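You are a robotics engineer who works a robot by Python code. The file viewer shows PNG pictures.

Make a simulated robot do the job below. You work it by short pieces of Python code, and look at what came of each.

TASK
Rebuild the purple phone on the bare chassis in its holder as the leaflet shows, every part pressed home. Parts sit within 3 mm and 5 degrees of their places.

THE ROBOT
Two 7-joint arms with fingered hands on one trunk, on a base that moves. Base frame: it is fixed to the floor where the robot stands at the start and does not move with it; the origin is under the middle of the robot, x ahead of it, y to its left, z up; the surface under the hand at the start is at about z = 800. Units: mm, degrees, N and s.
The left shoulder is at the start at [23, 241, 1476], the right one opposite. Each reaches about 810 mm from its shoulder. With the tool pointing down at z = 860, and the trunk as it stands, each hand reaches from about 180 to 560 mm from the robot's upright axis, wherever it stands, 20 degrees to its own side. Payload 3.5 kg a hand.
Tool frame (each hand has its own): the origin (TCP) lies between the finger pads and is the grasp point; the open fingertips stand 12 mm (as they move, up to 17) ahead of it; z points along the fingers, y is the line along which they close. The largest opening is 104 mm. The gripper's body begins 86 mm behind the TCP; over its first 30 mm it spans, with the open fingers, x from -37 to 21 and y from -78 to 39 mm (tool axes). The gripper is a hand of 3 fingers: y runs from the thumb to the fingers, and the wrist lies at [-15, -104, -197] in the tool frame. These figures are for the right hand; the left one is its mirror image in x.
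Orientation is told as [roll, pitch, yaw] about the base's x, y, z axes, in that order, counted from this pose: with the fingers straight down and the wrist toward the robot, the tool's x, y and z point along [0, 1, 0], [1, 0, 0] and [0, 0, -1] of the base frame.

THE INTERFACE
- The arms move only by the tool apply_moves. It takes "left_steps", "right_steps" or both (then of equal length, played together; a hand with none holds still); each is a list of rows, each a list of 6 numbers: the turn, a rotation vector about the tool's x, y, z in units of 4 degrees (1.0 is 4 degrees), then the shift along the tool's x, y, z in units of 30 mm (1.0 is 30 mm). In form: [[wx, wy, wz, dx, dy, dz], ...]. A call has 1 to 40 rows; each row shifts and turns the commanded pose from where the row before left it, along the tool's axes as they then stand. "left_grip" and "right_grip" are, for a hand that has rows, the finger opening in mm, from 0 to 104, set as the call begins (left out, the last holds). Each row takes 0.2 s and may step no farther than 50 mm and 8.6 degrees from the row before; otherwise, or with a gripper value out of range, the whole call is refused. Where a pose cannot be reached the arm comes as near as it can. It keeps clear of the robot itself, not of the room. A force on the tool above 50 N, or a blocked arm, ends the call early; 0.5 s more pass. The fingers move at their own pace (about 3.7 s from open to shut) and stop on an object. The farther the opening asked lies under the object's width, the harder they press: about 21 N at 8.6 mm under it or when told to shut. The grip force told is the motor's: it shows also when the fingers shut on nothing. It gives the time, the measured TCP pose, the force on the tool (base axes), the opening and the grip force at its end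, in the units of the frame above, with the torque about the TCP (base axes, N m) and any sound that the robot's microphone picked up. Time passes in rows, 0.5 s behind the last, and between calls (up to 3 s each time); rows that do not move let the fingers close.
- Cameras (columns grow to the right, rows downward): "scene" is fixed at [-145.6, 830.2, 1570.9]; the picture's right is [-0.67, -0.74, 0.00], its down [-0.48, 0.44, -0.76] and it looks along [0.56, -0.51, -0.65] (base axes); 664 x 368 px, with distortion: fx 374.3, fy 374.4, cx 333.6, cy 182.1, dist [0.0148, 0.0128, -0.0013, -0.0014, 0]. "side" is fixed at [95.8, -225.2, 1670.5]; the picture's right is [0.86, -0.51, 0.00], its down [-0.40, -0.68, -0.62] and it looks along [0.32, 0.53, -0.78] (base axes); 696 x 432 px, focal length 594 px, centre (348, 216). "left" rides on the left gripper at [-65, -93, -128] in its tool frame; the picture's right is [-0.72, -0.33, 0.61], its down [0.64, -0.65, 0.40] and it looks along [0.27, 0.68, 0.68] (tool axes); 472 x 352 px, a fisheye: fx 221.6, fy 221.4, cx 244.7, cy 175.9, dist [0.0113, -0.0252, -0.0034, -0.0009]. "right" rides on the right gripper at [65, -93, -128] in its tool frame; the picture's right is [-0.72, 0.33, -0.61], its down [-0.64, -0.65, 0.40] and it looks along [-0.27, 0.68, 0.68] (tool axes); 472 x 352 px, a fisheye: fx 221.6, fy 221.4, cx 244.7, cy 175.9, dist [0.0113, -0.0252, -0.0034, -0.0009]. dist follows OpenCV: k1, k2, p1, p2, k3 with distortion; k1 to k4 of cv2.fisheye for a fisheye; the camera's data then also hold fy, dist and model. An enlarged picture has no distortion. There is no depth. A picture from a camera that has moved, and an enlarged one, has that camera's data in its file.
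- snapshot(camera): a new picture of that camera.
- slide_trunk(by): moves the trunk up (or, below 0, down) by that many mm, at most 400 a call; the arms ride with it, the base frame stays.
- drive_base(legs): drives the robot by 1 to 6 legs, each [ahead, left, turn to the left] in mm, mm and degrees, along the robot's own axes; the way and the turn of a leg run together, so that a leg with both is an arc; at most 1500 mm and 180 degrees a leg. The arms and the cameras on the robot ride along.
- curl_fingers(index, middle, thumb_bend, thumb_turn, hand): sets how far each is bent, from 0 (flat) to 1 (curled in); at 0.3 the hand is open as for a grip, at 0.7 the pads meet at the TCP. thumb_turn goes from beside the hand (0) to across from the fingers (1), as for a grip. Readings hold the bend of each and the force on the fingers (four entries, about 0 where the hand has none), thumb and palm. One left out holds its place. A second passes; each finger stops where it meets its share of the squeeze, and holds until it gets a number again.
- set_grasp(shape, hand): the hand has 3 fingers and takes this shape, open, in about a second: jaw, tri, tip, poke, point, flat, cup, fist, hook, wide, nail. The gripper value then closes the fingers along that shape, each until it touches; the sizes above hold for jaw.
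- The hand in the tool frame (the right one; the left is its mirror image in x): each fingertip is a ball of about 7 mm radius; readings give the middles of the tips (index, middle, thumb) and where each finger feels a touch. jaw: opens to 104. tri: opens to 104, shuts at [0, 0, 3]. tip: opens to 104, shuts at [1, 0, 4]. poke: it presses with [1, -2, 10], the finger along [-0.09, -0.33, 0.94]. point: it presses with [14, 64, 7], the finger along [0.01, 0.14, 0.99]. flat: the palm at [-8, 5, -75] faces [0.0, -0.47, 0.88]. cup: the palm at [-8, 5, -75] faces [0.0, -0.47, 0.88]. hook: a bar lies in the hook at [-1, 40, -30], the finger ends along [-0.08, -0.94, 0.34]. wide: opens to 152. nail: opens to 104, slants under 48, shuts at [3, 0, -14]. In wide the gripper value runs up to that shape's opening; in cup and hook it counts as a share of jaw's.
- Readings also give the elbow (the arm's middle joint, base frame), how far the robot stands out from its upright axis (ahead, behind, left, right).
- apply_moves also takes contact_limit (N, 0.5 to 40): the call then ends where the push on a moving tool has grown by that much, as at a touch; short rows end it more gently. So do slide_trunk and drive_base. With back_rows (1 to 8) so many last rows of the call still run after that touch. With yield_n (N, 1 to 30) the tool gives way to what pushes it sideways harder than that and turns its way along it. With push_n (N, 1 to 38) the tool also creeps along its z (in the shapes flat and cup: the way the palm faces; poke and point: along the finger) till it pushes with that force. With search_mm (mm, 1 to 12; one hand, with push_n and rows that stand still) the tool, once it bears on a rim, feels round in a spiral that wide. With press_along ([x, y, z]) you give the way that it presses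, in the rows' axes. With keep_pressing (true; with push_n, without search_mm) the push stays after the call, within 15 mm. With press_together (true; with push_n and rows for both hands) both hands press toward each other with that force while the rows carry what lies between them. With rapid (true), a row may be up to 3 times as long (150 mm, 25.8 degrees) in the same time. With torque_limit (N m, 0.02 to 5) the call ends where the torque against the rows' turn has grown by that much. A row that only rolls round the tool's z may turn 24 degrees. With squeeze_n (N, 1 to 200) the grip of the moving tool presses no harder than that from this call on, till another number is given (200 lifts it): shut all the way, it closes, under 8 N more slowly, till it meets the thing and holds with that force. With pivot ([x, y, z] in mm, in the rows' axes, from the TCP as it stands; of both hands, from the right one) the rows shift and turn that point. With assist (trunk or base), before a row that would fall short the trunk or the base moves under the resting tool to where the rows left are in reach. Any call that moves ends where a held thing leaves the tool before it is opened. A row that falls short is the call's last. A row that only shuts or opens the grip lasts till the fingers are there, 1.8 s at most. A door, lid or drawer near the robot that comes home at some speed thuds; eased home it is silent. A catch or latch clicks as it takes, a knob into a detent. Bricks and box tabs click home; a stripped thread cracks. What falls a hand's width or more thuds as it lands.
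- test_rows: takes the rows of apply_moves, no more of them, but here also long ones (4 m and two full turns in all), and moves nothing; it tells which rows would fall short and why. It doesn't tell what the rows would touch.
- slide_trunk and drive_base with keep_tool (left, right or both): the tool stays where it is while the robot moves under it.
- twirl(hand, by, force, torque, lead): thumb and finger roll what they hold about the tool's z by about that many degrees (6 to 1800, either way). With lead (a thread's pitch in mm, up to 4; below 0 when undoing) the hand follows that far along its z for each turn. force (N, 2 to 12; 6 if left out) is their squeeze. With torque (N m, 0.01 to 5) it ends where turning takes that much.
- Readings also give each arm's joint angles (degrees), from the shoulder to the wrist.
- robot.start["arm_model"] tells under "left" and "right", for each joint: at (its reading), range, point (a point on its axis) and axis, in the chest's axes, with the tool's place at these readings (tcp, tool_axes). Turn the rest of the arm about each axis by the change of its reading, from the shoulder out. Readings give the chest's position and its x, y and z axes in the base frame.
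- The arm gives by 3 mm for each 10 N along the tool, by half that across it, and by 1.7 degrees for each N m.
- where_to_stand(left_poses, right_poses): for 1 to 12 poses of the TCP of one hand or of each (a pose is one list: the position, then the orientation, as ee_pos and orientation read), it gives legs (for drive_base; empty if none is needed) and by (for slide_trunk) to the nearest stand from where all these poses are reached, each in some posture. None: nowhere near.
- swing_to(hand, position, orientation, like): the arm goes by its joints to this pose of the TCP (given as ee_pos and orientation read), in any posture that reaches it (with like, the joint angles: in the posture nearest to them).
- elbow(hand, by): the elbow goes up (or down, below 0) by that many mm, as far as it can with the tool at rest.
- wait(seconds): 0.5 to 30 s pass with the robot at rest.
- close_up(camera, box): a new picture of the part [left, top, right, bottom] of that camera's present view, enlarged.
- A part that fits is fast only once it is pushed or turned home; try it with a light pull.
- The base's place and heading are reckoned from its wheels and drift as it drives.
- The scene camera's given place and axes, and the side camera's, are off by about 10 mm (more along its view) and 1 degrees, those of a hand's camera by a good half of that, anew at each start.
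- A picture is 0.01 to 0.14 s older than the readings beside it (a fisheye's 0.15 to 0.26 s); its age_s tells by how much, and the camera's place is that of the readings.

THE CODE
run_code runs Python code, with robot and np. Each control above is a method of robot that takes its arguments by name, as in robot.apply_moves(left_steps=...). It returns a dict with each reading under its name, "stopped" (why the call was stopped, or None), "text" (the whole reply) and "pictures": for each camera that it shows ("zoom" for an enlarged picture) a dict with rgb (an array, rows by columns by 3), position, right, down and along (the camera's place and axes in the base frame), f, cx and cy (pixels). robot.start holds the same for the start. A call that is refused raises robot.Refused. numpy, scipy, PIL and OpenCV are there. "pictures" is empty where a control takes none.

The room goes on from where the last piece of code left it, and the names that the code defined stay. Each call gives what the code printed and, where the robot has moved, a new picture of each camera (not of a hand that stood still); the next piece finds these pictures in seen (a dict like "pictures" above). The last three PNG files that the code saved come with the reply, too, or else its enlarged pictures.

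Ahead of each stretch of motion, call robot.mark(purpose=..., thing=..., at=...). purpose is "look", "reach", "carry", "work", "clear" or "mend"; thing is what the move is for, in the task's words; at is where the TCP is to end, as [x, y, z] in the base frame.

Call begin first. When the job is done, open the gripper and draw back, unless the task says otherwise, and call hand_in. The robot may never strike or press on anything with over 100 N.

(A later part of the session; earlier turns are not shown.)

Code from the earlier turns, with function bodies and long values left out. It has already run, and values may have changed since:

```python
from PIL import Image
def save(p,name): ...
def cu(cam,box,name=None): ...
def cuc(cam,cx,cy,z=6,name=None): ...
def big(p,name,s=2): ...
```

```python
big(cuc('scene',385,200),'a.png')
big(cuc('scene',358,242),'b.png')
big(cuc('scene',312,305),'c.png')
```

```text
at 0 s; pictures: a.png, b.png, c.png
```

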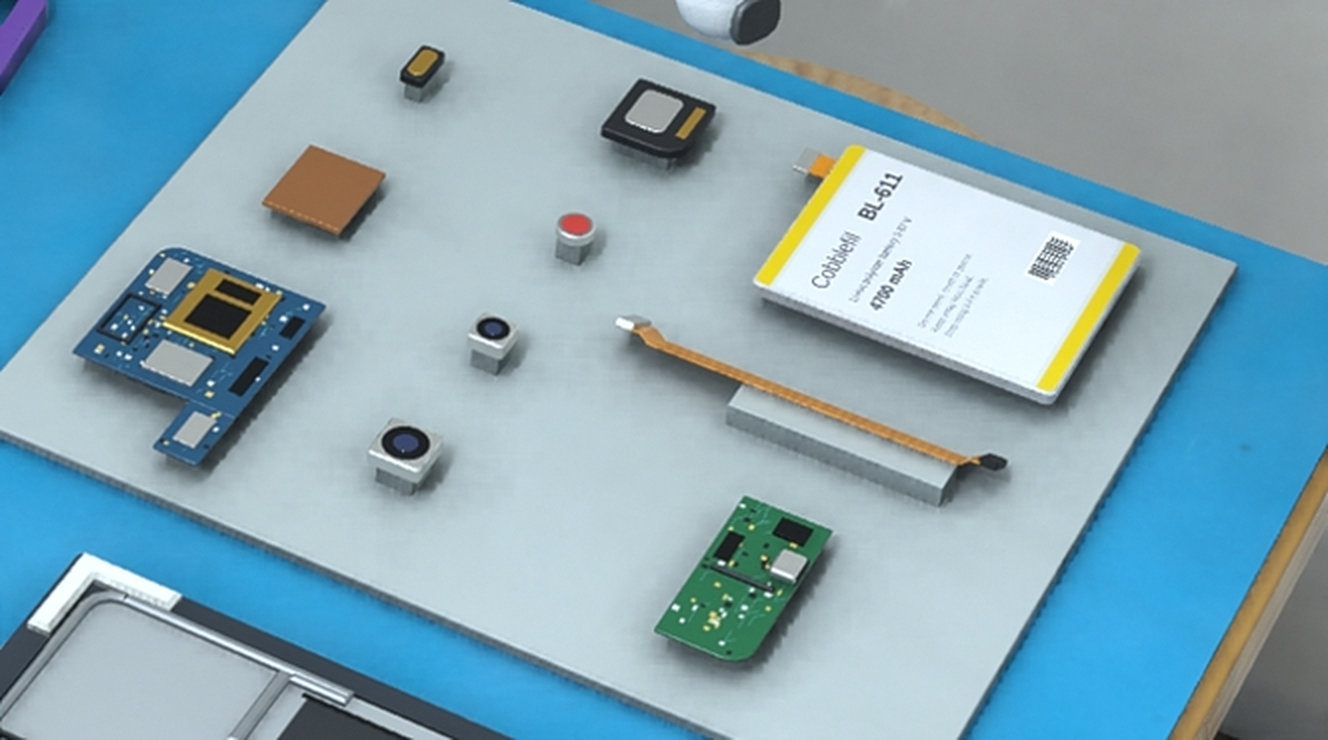

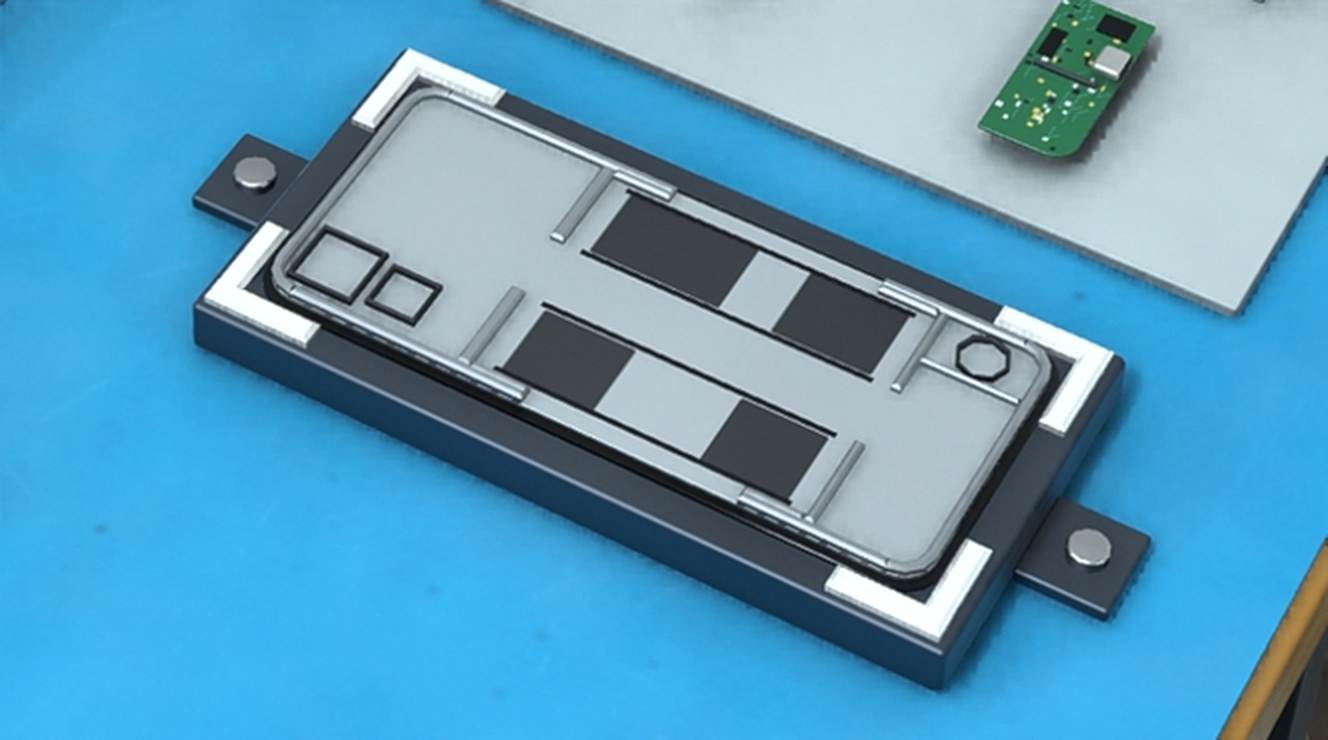

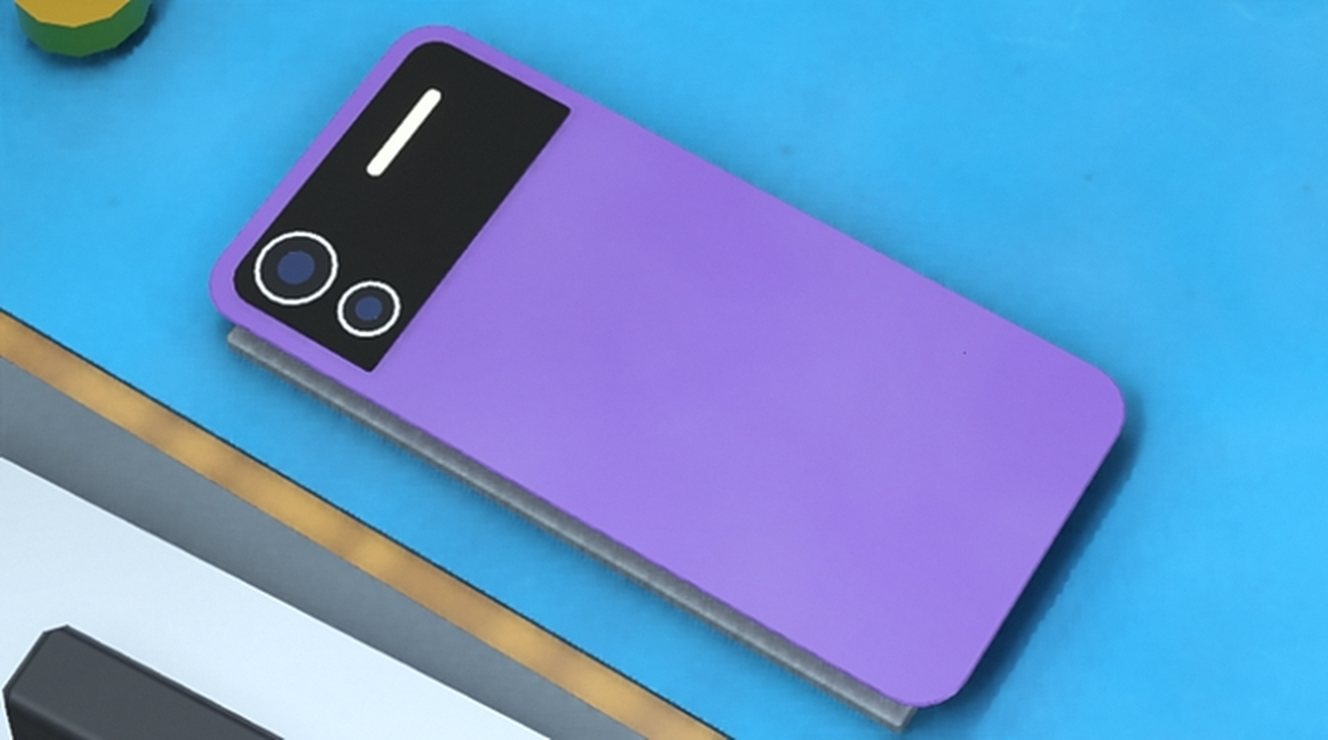

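```python
big(cuc('left',385,165,3),'a.png',3)
big(cuc('left',348,235,4),'b.png',3)
big(cuc('right',88,265,2.6),'c.png',3)
print(robot.start['text'])
for k,v in robot.start['pictures'].items(): print(k,{a:b for a,b in v.items() if a!='rgb'})
```

```text
time_s: 0.0
left_ee_pos: [259.2, 360.2, 1124.8]
left_orientation: [0.1, 0.0, 0.0]
left_force: [0.2, -0.3, -0.1]
left_ft_torque: [0.01, -0.01, 0.0]
left_finger_gap: 103.2
left_grip_force: 0.1
left_shape: jaw
left_bend: [0.3, 0.3, 0.3, 0.97]
left_finger forces: [0.1, 0.1, 0.0, 0.1, 0.0, 0.1]
left_fingertips: [[-6.0, 58.0, 2.9], [10.5, 58.8, 4.2], [-0.5, -58.5, 1.5]]
left_joint angles: [-37.8, 28.8, 26.7, 142.3, 35.0, -71.4, 8.5]
left_elbow: [-119.2, 396.8, 1256.3]
right_ee_pos: [460.0, 75.2, 1216.0]
right_orientation: [-0.1, 0.0, 0.0]
right_force: [0.4, -0.2, -0.4]
right_ft_torque: [0.01, -0.02, -0.03]
right_finger_gap: 103.8
right_grip_force: 0.0
right_shape: jaw
right_bend: [0.3, 0.3, 0.3, 0.97]
right_finger forces: [0.1, 0.1, 0.1, 0.1, 0.0, 0.0]
right_fingertips: [[6.0, 58.1, 3.4], [-10.6, 58.6, 3.8], [-0.1, -59.0, 1.5]]
right_joint angles: [68.1, -0.3, -76.9, 89.5, 29.9, -96.4, 78.5]
right_elbow: [306.9, -209.4, 1364.5]
trunk travel left (down, up): [-570.0, 184.0]
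robot x, y, heading: [-2.5, 2.4, 0.3]
stands out: [537.0, 240.0, 468.0, 297.0]
chest position: [4.1, -0.1, 1476.2]
chest axes: [[1.0, 0.0, -0.0089], [0.0, 1.0, 0.0], [0.0089, 0.0, 1.0]]
scene {'position': array([-145.6,  830.2, 1570.9]), 'right': array([-0.6731, -0.7395,  0.    ]), 'down': array([-0.482 ,  0.4387, -0.7584]), 'along': array([ 0.5609, -0.5105, -0.6518]), 'f': 374.3, 'cx': 333.6, 'cy': 182.1, 'fy': 374.4, 'dist': array([ 0.0148,  0.0128, -0.0013, -0.0014,  0.    ]), 'model': 'radial', 'age_s': 0.119}
right {'position': array([ 368.8,  139.5, 1345.4]), 'right': array([ 0.3248, -0.7199,  0.6135]), 'down': array([-0.6525, -0.6402, -0.4056]), 'along': array([ 0.6846, -0.2685, -0.6776]), 'f': 221.6, 'cx': 244.7, 'cy': 175.9, 'fy': 221.4, 'dist': array([ 0.0113, -0.0252, -0.0034, -0.0009]), 'model': 'fisheye', 'age_s': 0.194}
left {'position': array([ 166.9,  294.1, 1253.2]), 'right': array([-0.3259, -0.7194, -0.6133]), 'down': array([-0.6538,  0.6402, -0.4033]), 'along': array([ 0.6828,  0.2696, -0.6791]), 'f': 221.6, 'cx': 244.7, 'cy': 175.9, 'fy': 221.4, 'dist': array([ 0.0113, -0.0252, -0.0034, -0.0009]), 'model': 'fisheye', 'age_s': 0.234}
side {'position': array([  95.8, -225.2, 1670.5]), 'right': array([ 0.8612, -0.5083,  0.    ]), 'down': array([-0.3987, -0.6755, -0.6202]), 'along': array([ 0.3153,  0.5341, -0.7844]), 'f': 593.5, 'cx': 348.0, 'cy': 216.0, 'age_s': 0.092}
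at 0 s; pictures: a.png, b.png, c.png
```

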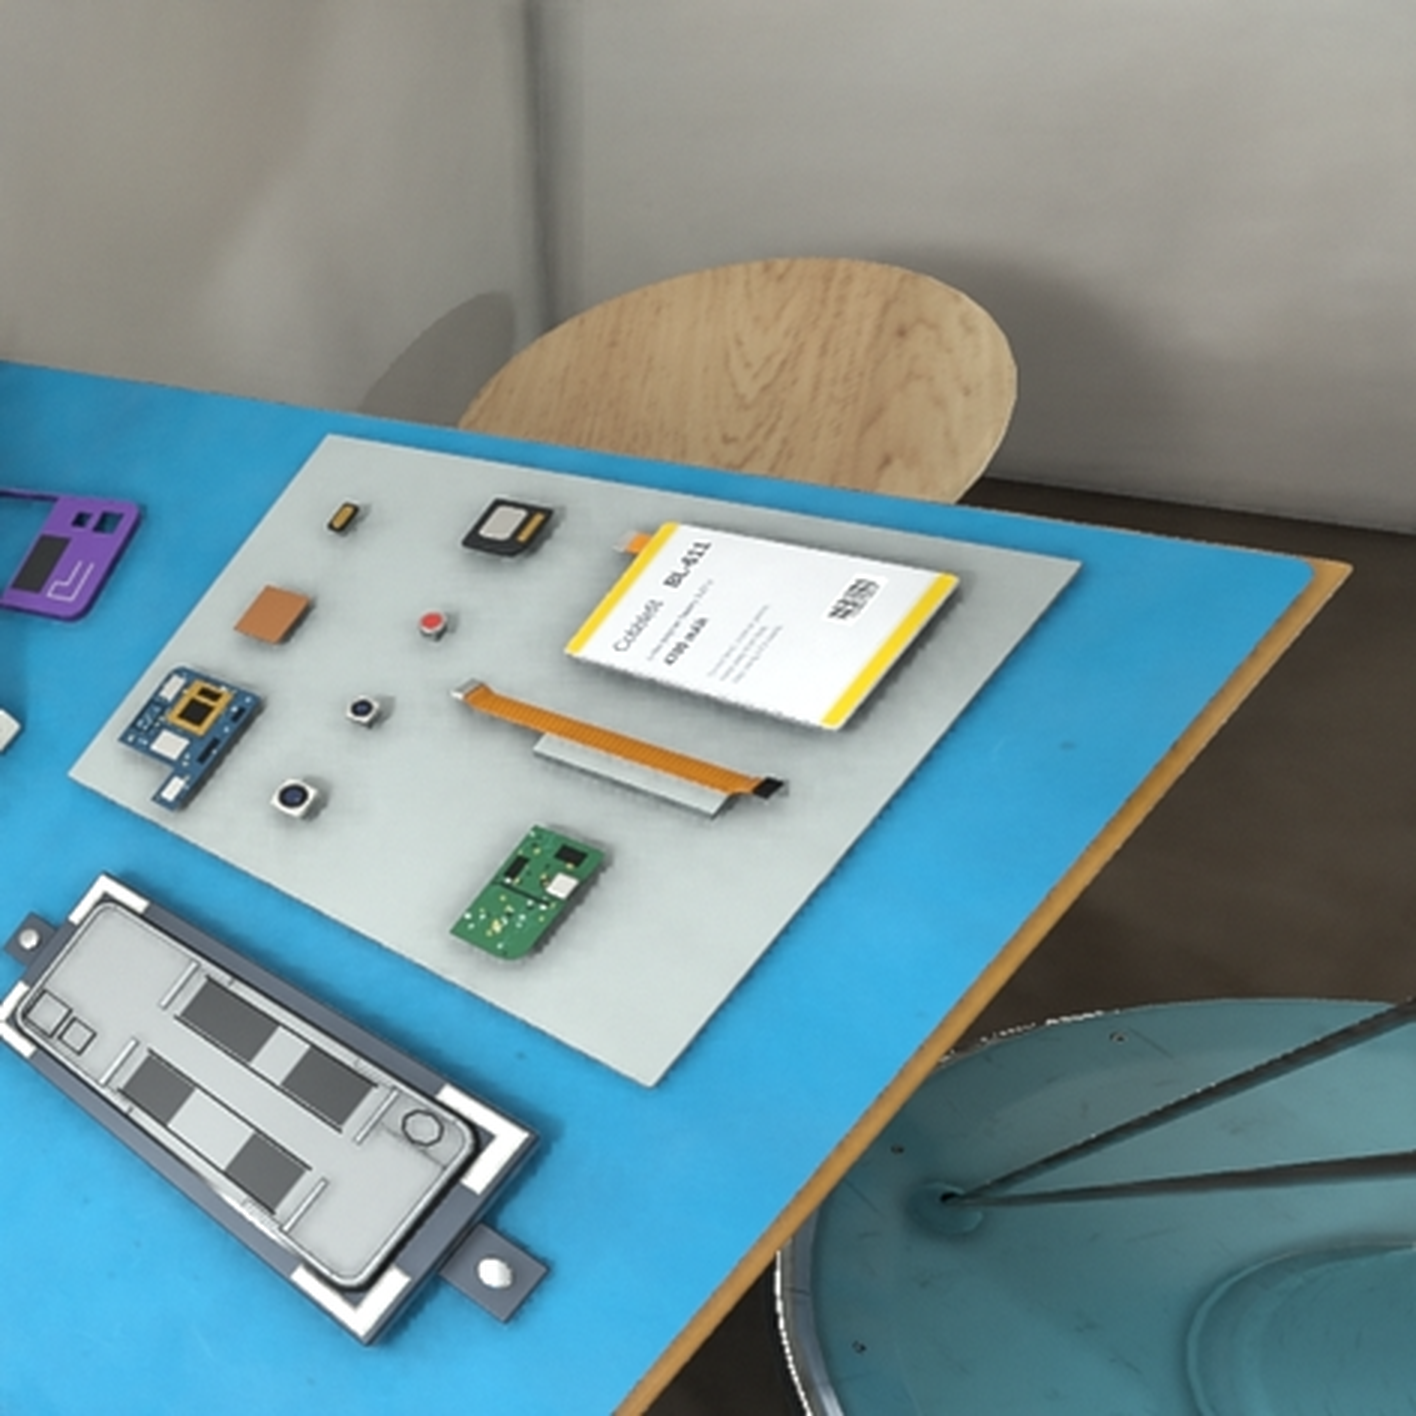

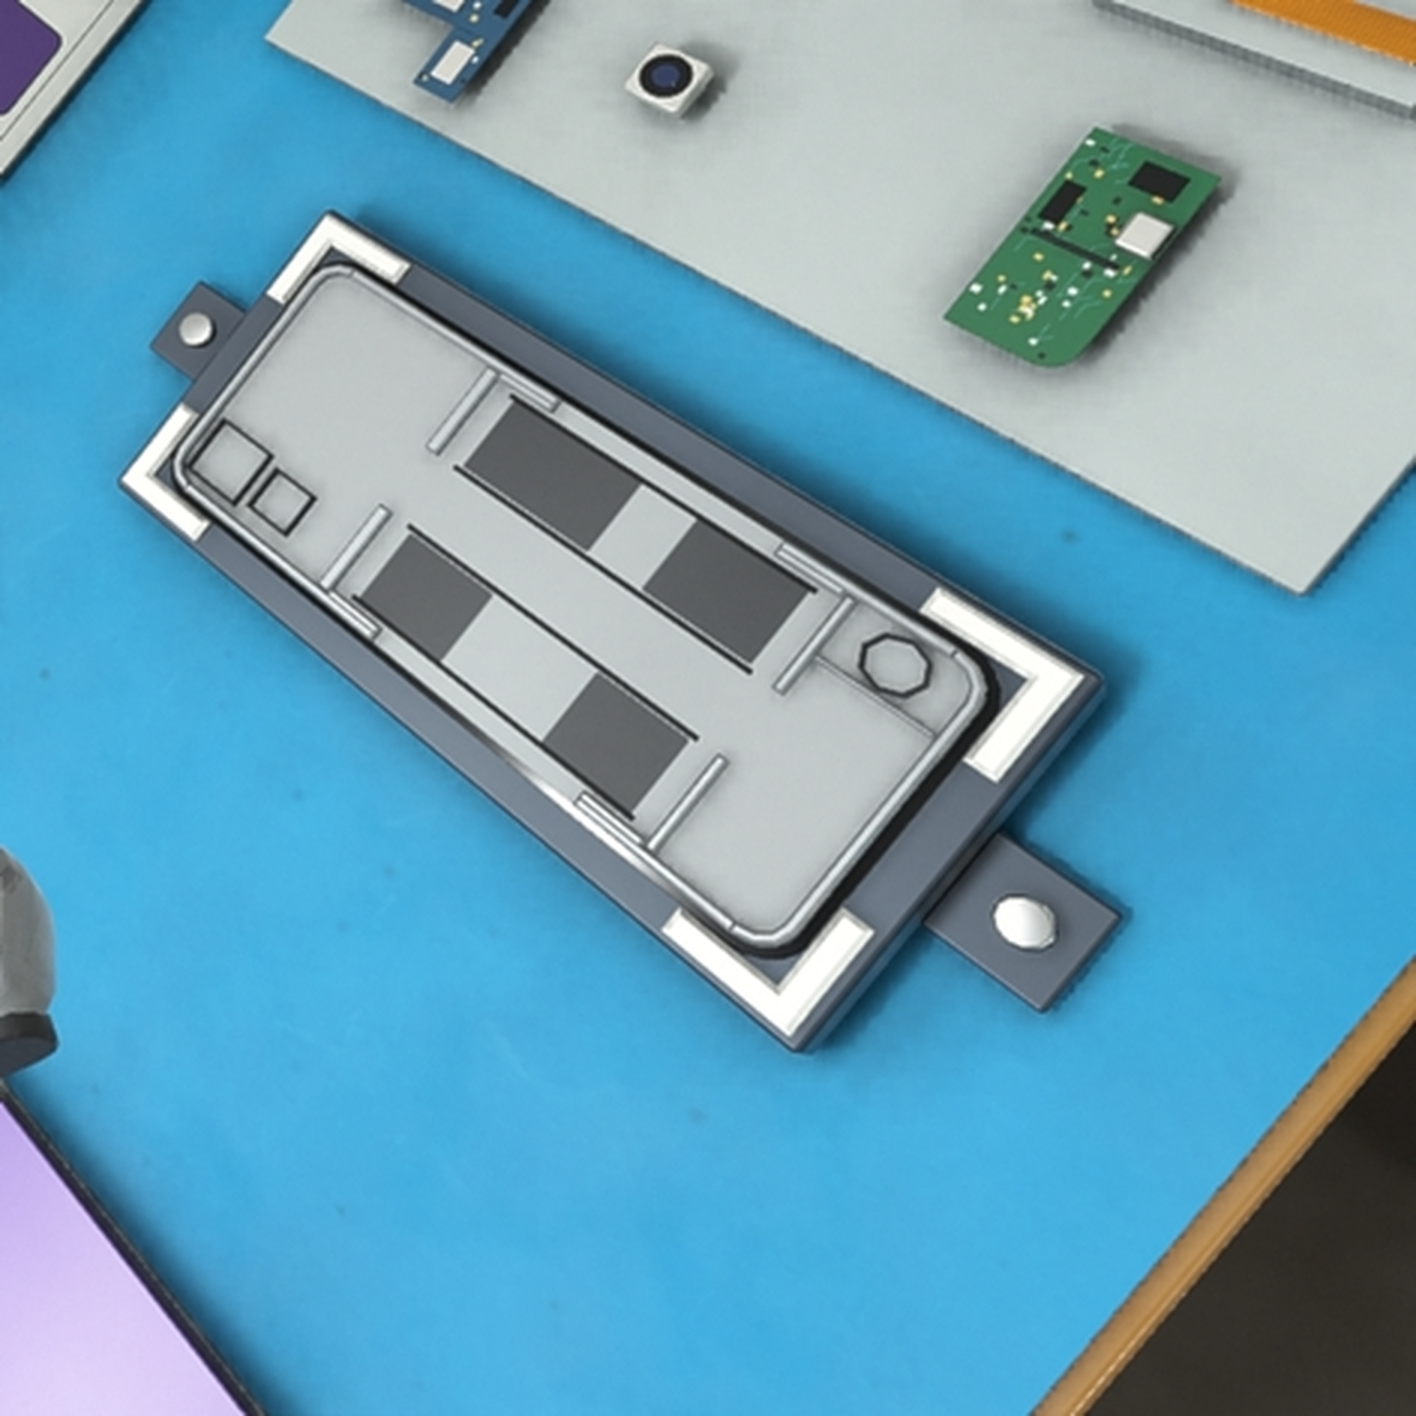

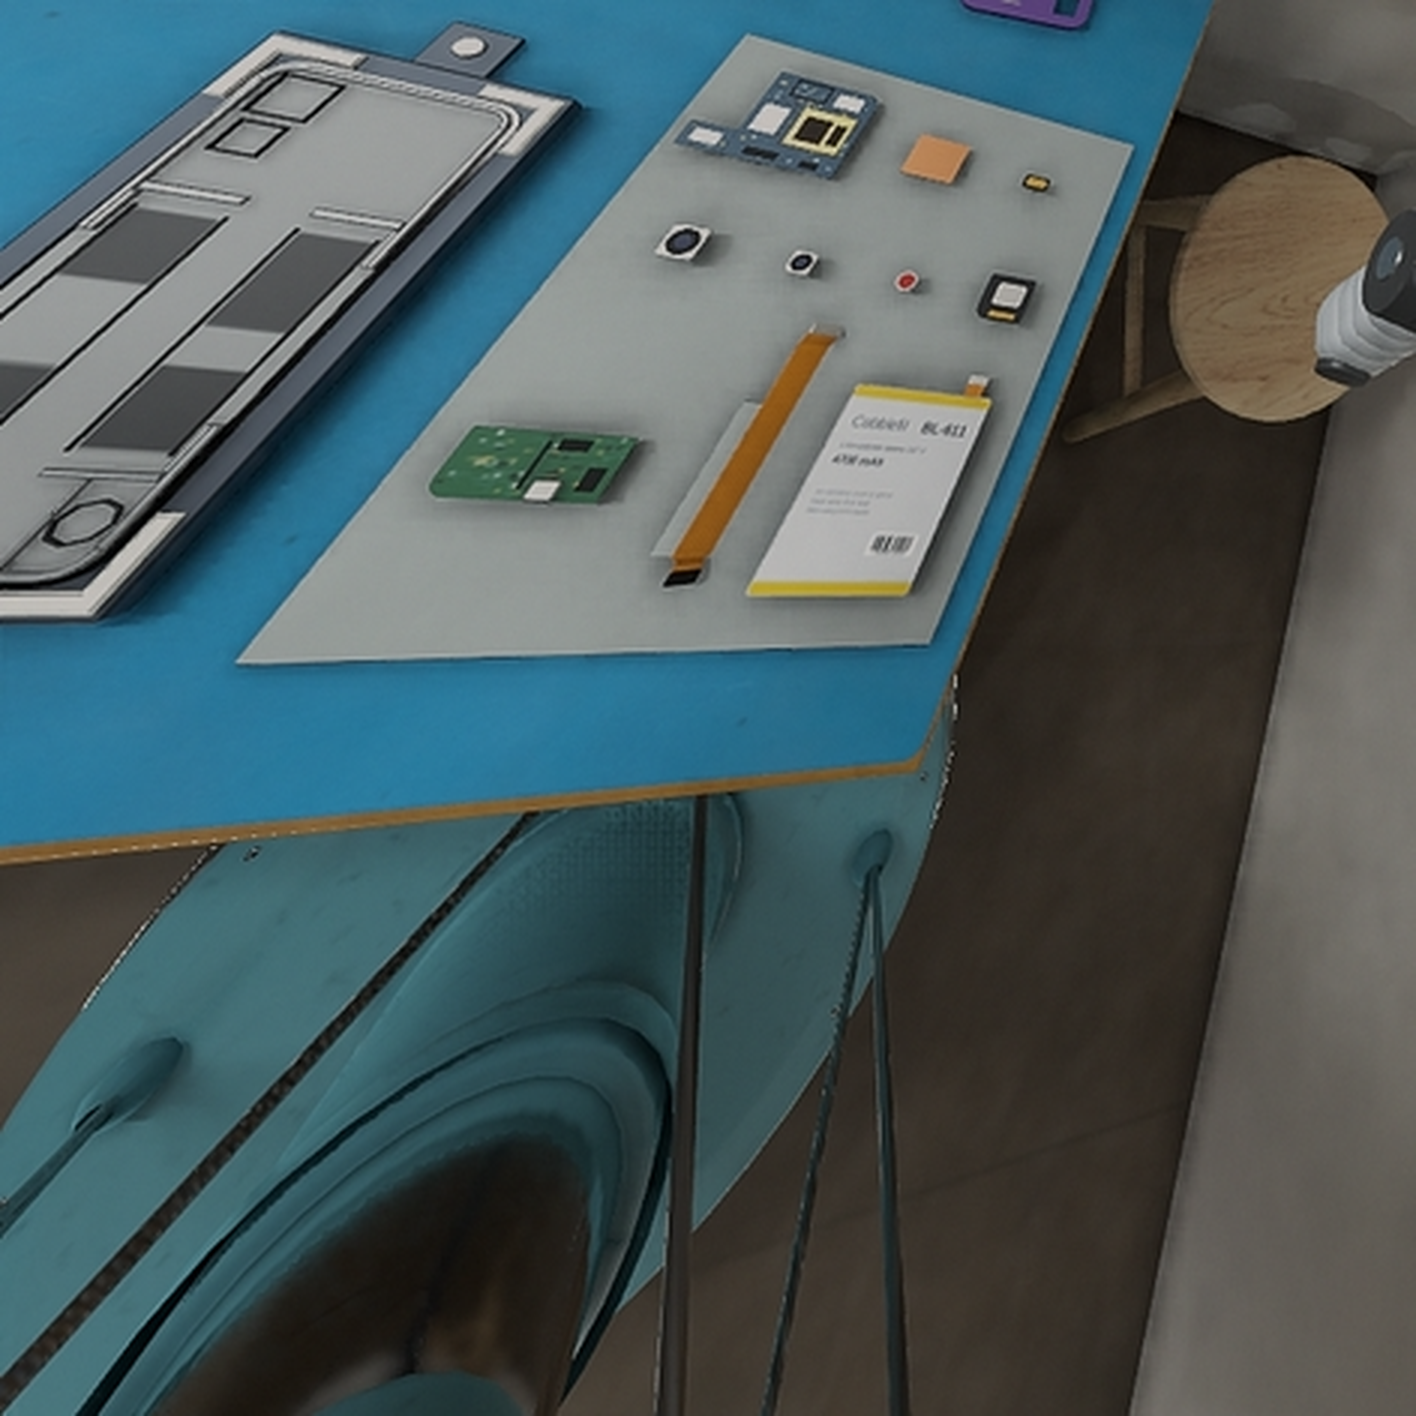

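```python
import cv2, pickle, time
from scipy.spatial.transform import Rotation as Rot
from scipy.optimize import least_squares
np.set_printoptions(precision=2,suppress=True,linewidth=160)
for cam,c in [('left',(385,165)),('right',(88,265)),('side',(360,340)),('scene',(385,200))]:
    t=time.time();p=cuc(cam,*c,6)
    print(cam,p['rgb'].shape,{a:b for a,b in p.items() if a!='rgb'},time.time()-t)
```

```text
left (472, 472, 3) {'position': array([ 166.9,  294.1, 1253.2]), 'right': array([-0.33, -0.72, -0.61]), 'down': array([-0.65,  0.64, -0.4 ]), 'along': array([ 0.68,  0.27, -0.68]), 'f': 802.0, 'cx': -392.9, 'cy': 289.0, 'age_s': 0.234} 1.0636324882507324
right (472, 472, 3) {'position': array([ 368.8,  139.5, 1345.4]), 'right': array([ 0.32, -0.72,  0.61]), 'down': array([-0.65, -0.64, -0.41]), 'along': array([ 0.68, -0.27, -0.68]), 'f': 509.1, 'cx': 778.2, 'cy': -77.6, 'age_s': 0.194} 0.8190164566040039
side (432, 696, 3) {'position': array([  95.8, -225.2, 1670.5]), 'right': array([ 0.86, -0.51,  0.  ]), 'down': array([-0.4 , -0.68, -0.62]), 'along': array([ 0.32,  0.53, -0.78]), 'f': 3560.7, 'cx': 276.0, 'cy': -528.0, 'age_s': 0.092} 0.6056957244873047
scene (370, 664, 3) {'position': array([-145.6,  830.2, 1570.9]), 'right': array([-0.67, -0.74,  0.  ]), 'down': array([-0.48,  0.44, -0.76]), 'along': array([ 0.56, -0.51, -0.65]), 'f': 2247.1, 'cx': 23.2, 'cy': 77.5, 'age_s': 0.119} 0.4276461601257324
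at 0 s; pictures: 024_zoom.png, 025_zoom.png, 026_zoom.png
```

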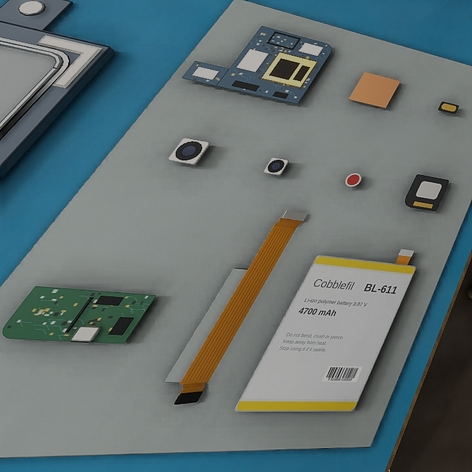

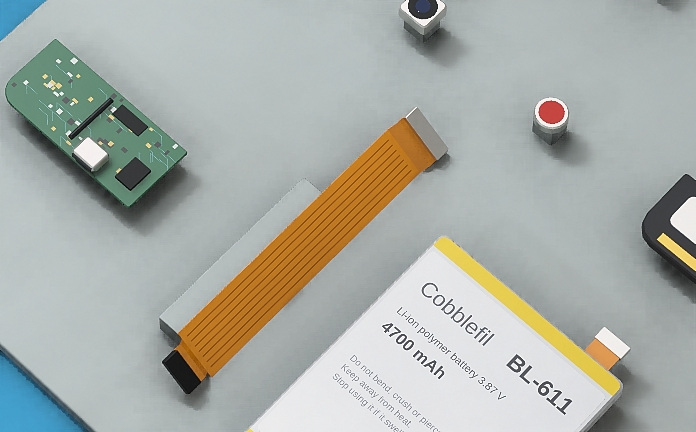

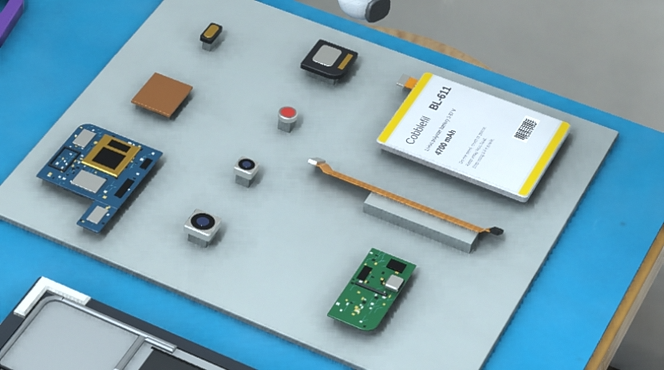

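```python
SZ={'side':(696,432),'scene':(664,368),'left':(472,352),'right':(472,352)}
def camR(p):  # columns: right, down, along
    M=np.array([p['right'],p['down'],p['along']],float).T
    u,_,v=np.linalg.svd(M); return u@v
CORR={c:np.zeros(6) for c in SZ}   # correction in camera frame: rotvec(deg), shift(mm)
class View:
    def __init__(s,cam,tiles,state=None):
        s.cam=cam; s.tiles=tiles; s.p0=np.array(tiles[0]['position'],float); s.R0=camR(tiles[0]); s.state=state; s.fix=None
    def pose(s,corr=None):
        if corr is None and s.fix is not None: return s.fix
        c=CORR[s.cam] if corr is None else corr
        return s.p0+s.R0@c[3:], s.R0@Rot.from_rotvec(np.radians(c[:3])).as_matrix()
    def norm(s,P,corr=None):
        p,R=s.pose(corr); q=(np.asarray(P,float)-p)@R
        return q[...,:2]/q[...,2:3]
    def ray(s,n,corr=None):
        p,R=s.pose(corr); d=R@np.array([n[0],n[1],1.]); return p,d/np.linalg.norm(d)
    def onz(s,n,z):
        p,d=s.ray(n); return p+d*(z-p[2])/d[2]
    def sample(s,P):
        n=s.norm(P); out=np.zeros(n.shape[:2]+(3,),np.uint8); best=np.full(n.shape[:2],-1e9)
        for t in s.tiles:
            h,w=t['rgb'].shape[:2]
            u=n[...,0]*t['f']+t['cx']-.5; v=n[...,1]*t['f']+t['cy']-.5
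            m=np.minimum(np.minimum(u,w-1-u),np.minimum(v,h-1-v))
            sc=np.where(m>=0,np.minimum(m,60)+1000*np.log(t['f']),-1e9)
            k=sc>best
            if k.any():
                im=cv2.remap(t['rgb'],u.astype(np.float32),v.astype(np.float32),cv2.INTER_CUBIC,borderMode=cv2.BORDER_REPLICATE)
                out[k]=im[k]; best[k]=sc[k]
        return out
BASE=robot.start['pictures']
def n2pix(cam,n):
    b=BASE[cam]; n=np.asarray(n,float)
    if cam=='side': return n*b['f']+[b['cx'],b['cy']]
    x,y=n[...,0],n[...,1]; r2=x*x+y*y; d=b['dist']
    if cam=='scene':
        k=1+d[0]*r2+d[1]*r2**2
        xd=x*k+2*d[2]*x*y+d[3]*(r2+2*x*x); yd=y*k+d[2]*(r2+2*y*y)+2*d[3]*x*y
    else:
        r=np.sqrt(r2)+1e-12; th=np.arctan(r); td=th*(1+d[0]*th**2+d[1]*th**4+d[2]*th**6+d[3]*th**8); xd=x*td/r; yd=y*td/r
    return np.stack([xd*b['f']+b['cx'],yd*b['fy']+b['cy']],-1)
def grid_tiles(cam,l,t,r,b,z=6,ov=.88):
    W,H=SZ[cam]; w,h=W/z,H/z
    nx=max(1,int(np.ceil((r-l-w)/(w*ov)))+1); ny=max(1,int(np.ceil((b-t-h)/(h*ov)))+1)
    xs=np.linspace(l+w/2,r-w/2,nx) if nx>1 else [(l+r)/2]; ys=np.linspace(t+h/2,b-h/2,ny) if ny>1 else [(t+b)/2]
    return [cuc(cam,float(round(x)),float(round(y)),z) for x in xs for y in ys]
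V={}
V['side0']=View('side',grid_tiles('side',150,0,540,432),robot.start)
V['scene0']=View('scene',grid_tiles('scene',130,100,450,350),robot.start)
V['left0']=View('left',grid_tiles('left',245,90,450,345,8),robot.start)
V['right0']=View('right',grid_tiles('right',8,135,150,340,8),robot.start)
print({k:(len(v.tiles),[round(t['f']) for t in v.tiles][:30]) for k,v in V.items()})
def ortho(v,x0,x1,y0,y1,z,s=4):
    # image: up = +x, left = +y
    X=x1-(np.arange(int((x1-x0)*s))+.5)/s; Y=y1-(np.arange(int((y1-y0)*s))+.5)/s
    P=np.stack(np.broadcast_arrays(X[:,None],Y[None,:],np.full((1,1),float(z))),-1)
    return v.sample(P)
def gridded(im,x0,x1,y0,y1,s,step=10,lines=True):
    im=im.copy(); ov=im.copy()
    for x in np.arange(np.ceil(x0/step)*step,x1,step):
        r=int((x1-x)*s); cv2.line(ov,(0,r),(im.shape[1] if lines else 12,r),(255,0,0),1)
    for y in np.arange(np.ceil(y0/step)*step,y1,step):
        c=int((y1-y)*s); cv2.line(ov,(c,0),(c,im.shape[0] if lines else 12),(255,0,0),1)
    im=cv2.addWeighted(im,.65,ov,.35,0)
    for x in np.arange(np.ceil(x0/step)*step,x1,step):
        cv2.putText(im,'%g'%x,(0,int((x1-x)*s)-2),0,.4,(255,0,0),1,cv2.LINE_AA)
    for y in np.arange(np.ceil(y0/step)*step,y1,step):
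        cv2.putText(im,'%g'%y,(int((y1-y)*s)+2,11),0,.4,(255,0,0),1,cv2.LINE_AA)
    return im
def sv(im,name): Image.fromarray(im).save(name)
B=(150,800,-120,620)
a=[gridded(ortho(V[k],*B,800,1),*B,1,50) for k in V]
sv(np.vstack([np.hstack(a[:2]),np.hstack(a[2:])]),'a.png')
```

```text
{'side0': (28, [3561, 3561, 3561, 3561, 3561, 3561, 3561, 3561, 3561, 3561, 3561, 3561, 3561, 3561, 3561, 3561, 3561, 3561, 3561, 3561, 3561, 3561, 3561, 3561, 3561, 3561, 3561, 3561]), 'scene0': (20, [2259, 2262, 2262, 2259, 2256, 2257, 2255, 2255, 2257, 2257, 2250, 2247, 2247, 2249, 2249, 2249, 2249, 2249, 2249, 2249]), 'left0': (28, [1643, 1700, 1722, 1681, 1612, 1507, 1297, 1414, 1498, 1533, 1470, 1372, 1238, 1046, 1063, 1161, 1206, 1127, 1015, 866, 671, 648, 746, 790, 713, 602, 290, 346]), 'right0': (18, [217, 481, 235, 262, 299, 362, 855, 868, 792, 684, 548, 330, 1206, 1217, 1141, 1034, 898, 724])}
at 0 s; pictures: a.png
```

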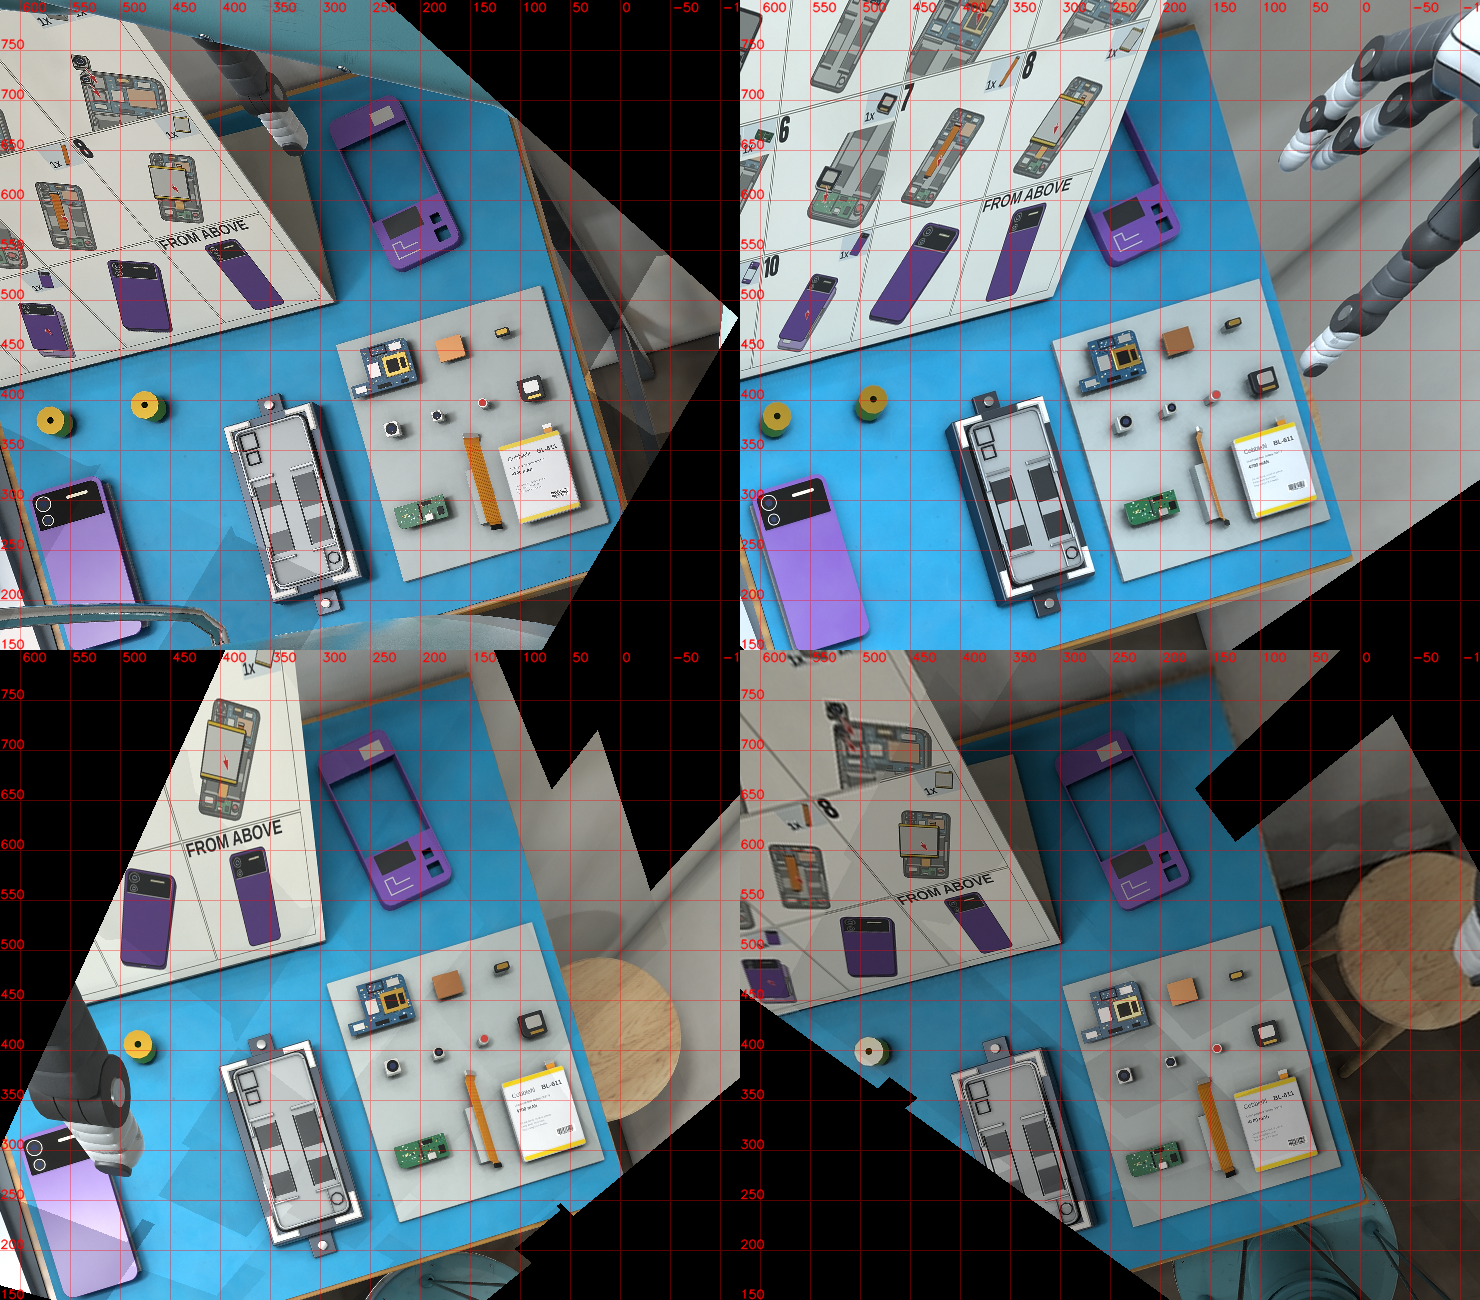

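```python
raw={'side0':dict(m1=(336,345),m2=(541,286),m3=(608,521),m4=(406,580),s1=(268,405),s2=(325,603),nut=(144,405),red=(482,403),cam=(391,428),lens=(43,505),fg=(382,116)),
'scene0':dict(m1=(1053,341),m2=(1259,279),m3=(1328,518),m4=(1124,581),s1=(988,401),s2=(1049,603),nut=(873,399),red=(1216,394),cam=(1125,421),lens=(768,503)),
'left0':dict(m1=(327,984),m2=(532,922),m3=(603,1158),m4=(400,1221),s1=(261,1044),s2=(322,1245),nut=(138,1044),red=(484,1039),cam=(392,1066),lens=(34,1148),fg=(371,750)),
'right0':dict(m1=(1063,987),m2=(1271,926),m3=(1340,1166),m4=(1133,1226),s1=(994,1048),nut=(868,1051),red=(1217,1048),cam=(1124,1075),fg=(1109,751))}
OBS={}
for k,d in raw.items():
    for n,(c,r) in d.items():
        OBS[(k,n)]=V[k].norm([800-(r%650+.5),620-(c%740+.5),800])
def tri(rays):
    A=np.zeros((3,3));b=np.zeros(3)
    for p,d in rays:
        M=np.eye(3)-np.outer(d,d);A+=M;b+=M@p
    return np.linalg.solve(A,b)
CAMS=['side','scene','left','right']
PRI={'side':[.6,.6,.6,6,6,10],'scene':[.6,.6,.6,6,6,10],'left':[.35,.35,.35,3.5,3.5,5],'right':[.35,.35,.35,3.5,3.5,5]}
def ba0(OBS,sig=.5):
    names=sorted({n for _,n in OBS}); P0=np.array([tri([V[k].ray(o) for (k,m),o in OBS.items() if m==n]) for n in names])
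    def res(x):
        C={c:x[6*i:6*i+6] for i,c in enumerate(CAMS)}; P=dict(zip(names,x[24:].reshape(-1,3))); r=[]
        ps={k:V[k].pose(C[V[k].cam]) for k in {k for k,_ in OBS}}
        for (k,n),o in OBS.items():
            p,R=ps[k]; q=(P[n]-p)@R; d=np.array([o[0],o[1],1]); d/=np.linalg.norm(d); r+=list(np.cross(d,q)/sig)
        for c in CAMS: r+=list(C[c]/PRI[c])
        return np.array(r)
    s=least_squares(res,np.r_[np.concatenate([CORR[c] for c in CAMS]),P0.ravel()],loss='soft_l1',f_scale=2)
    for i,c in enumerate(CAMS): CORR[c]=s.x[6*i:6*i+6]
    e=np.linalg.norm(s.fun[:-24].reshape(-1,3),axis=1)*sig
    return dict(zip(names,s.x[24:].reshape(-1,3))),dict(zip(OBS,e))
PT,E=ba0(OBS)
print(CORR); print(PT); print(np.mean(list(E.values())),max(E.values()))
B=(180,540,10,420)
sv(gridded(ortho(V['side0'],*B,808,3.5),*B,3.5,20,False),'a.png')
```

```text
{'side': array([ 0.45, -0.05, -0.45,  2.84, -2.52, -8.19]), 'scene': array([ 0.1 ,  0.35,  0.06, -0.34, -5.8 , 12.99]), 'left': array([ 0.35,  0.13,  0.12, -1.99,  4.92, -2.29]), 'right': array([ 0.26, -0.1 , -0.27,  0.18,  1.95,  4.54])}
{'cam': array([375.93, 230.48, 810.88]), 'fg': array([696.59, 248.39, 801.84]), 'lens': array([297.44, 581.68, 809.36]), 'm1': array([463.46, 293.45, 799.91]), 'm2': array([525.58,  86.52, 798.78]), 'm3': array([287.29,  16.38, 797.61]), 'm4': array([225.56, 221.66, 797.19]), 'nut': array([397.74, 478.72, 811.73]), 'red': array([402.49, 139.98, 810.  ]), 's1': array([401.86, 360.14, 802.62]), 's2': array([201.33, 300.33, 802.37])}
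0.2913261175597506 0.7317614916364854
at 0 s; pictures: a.png
```

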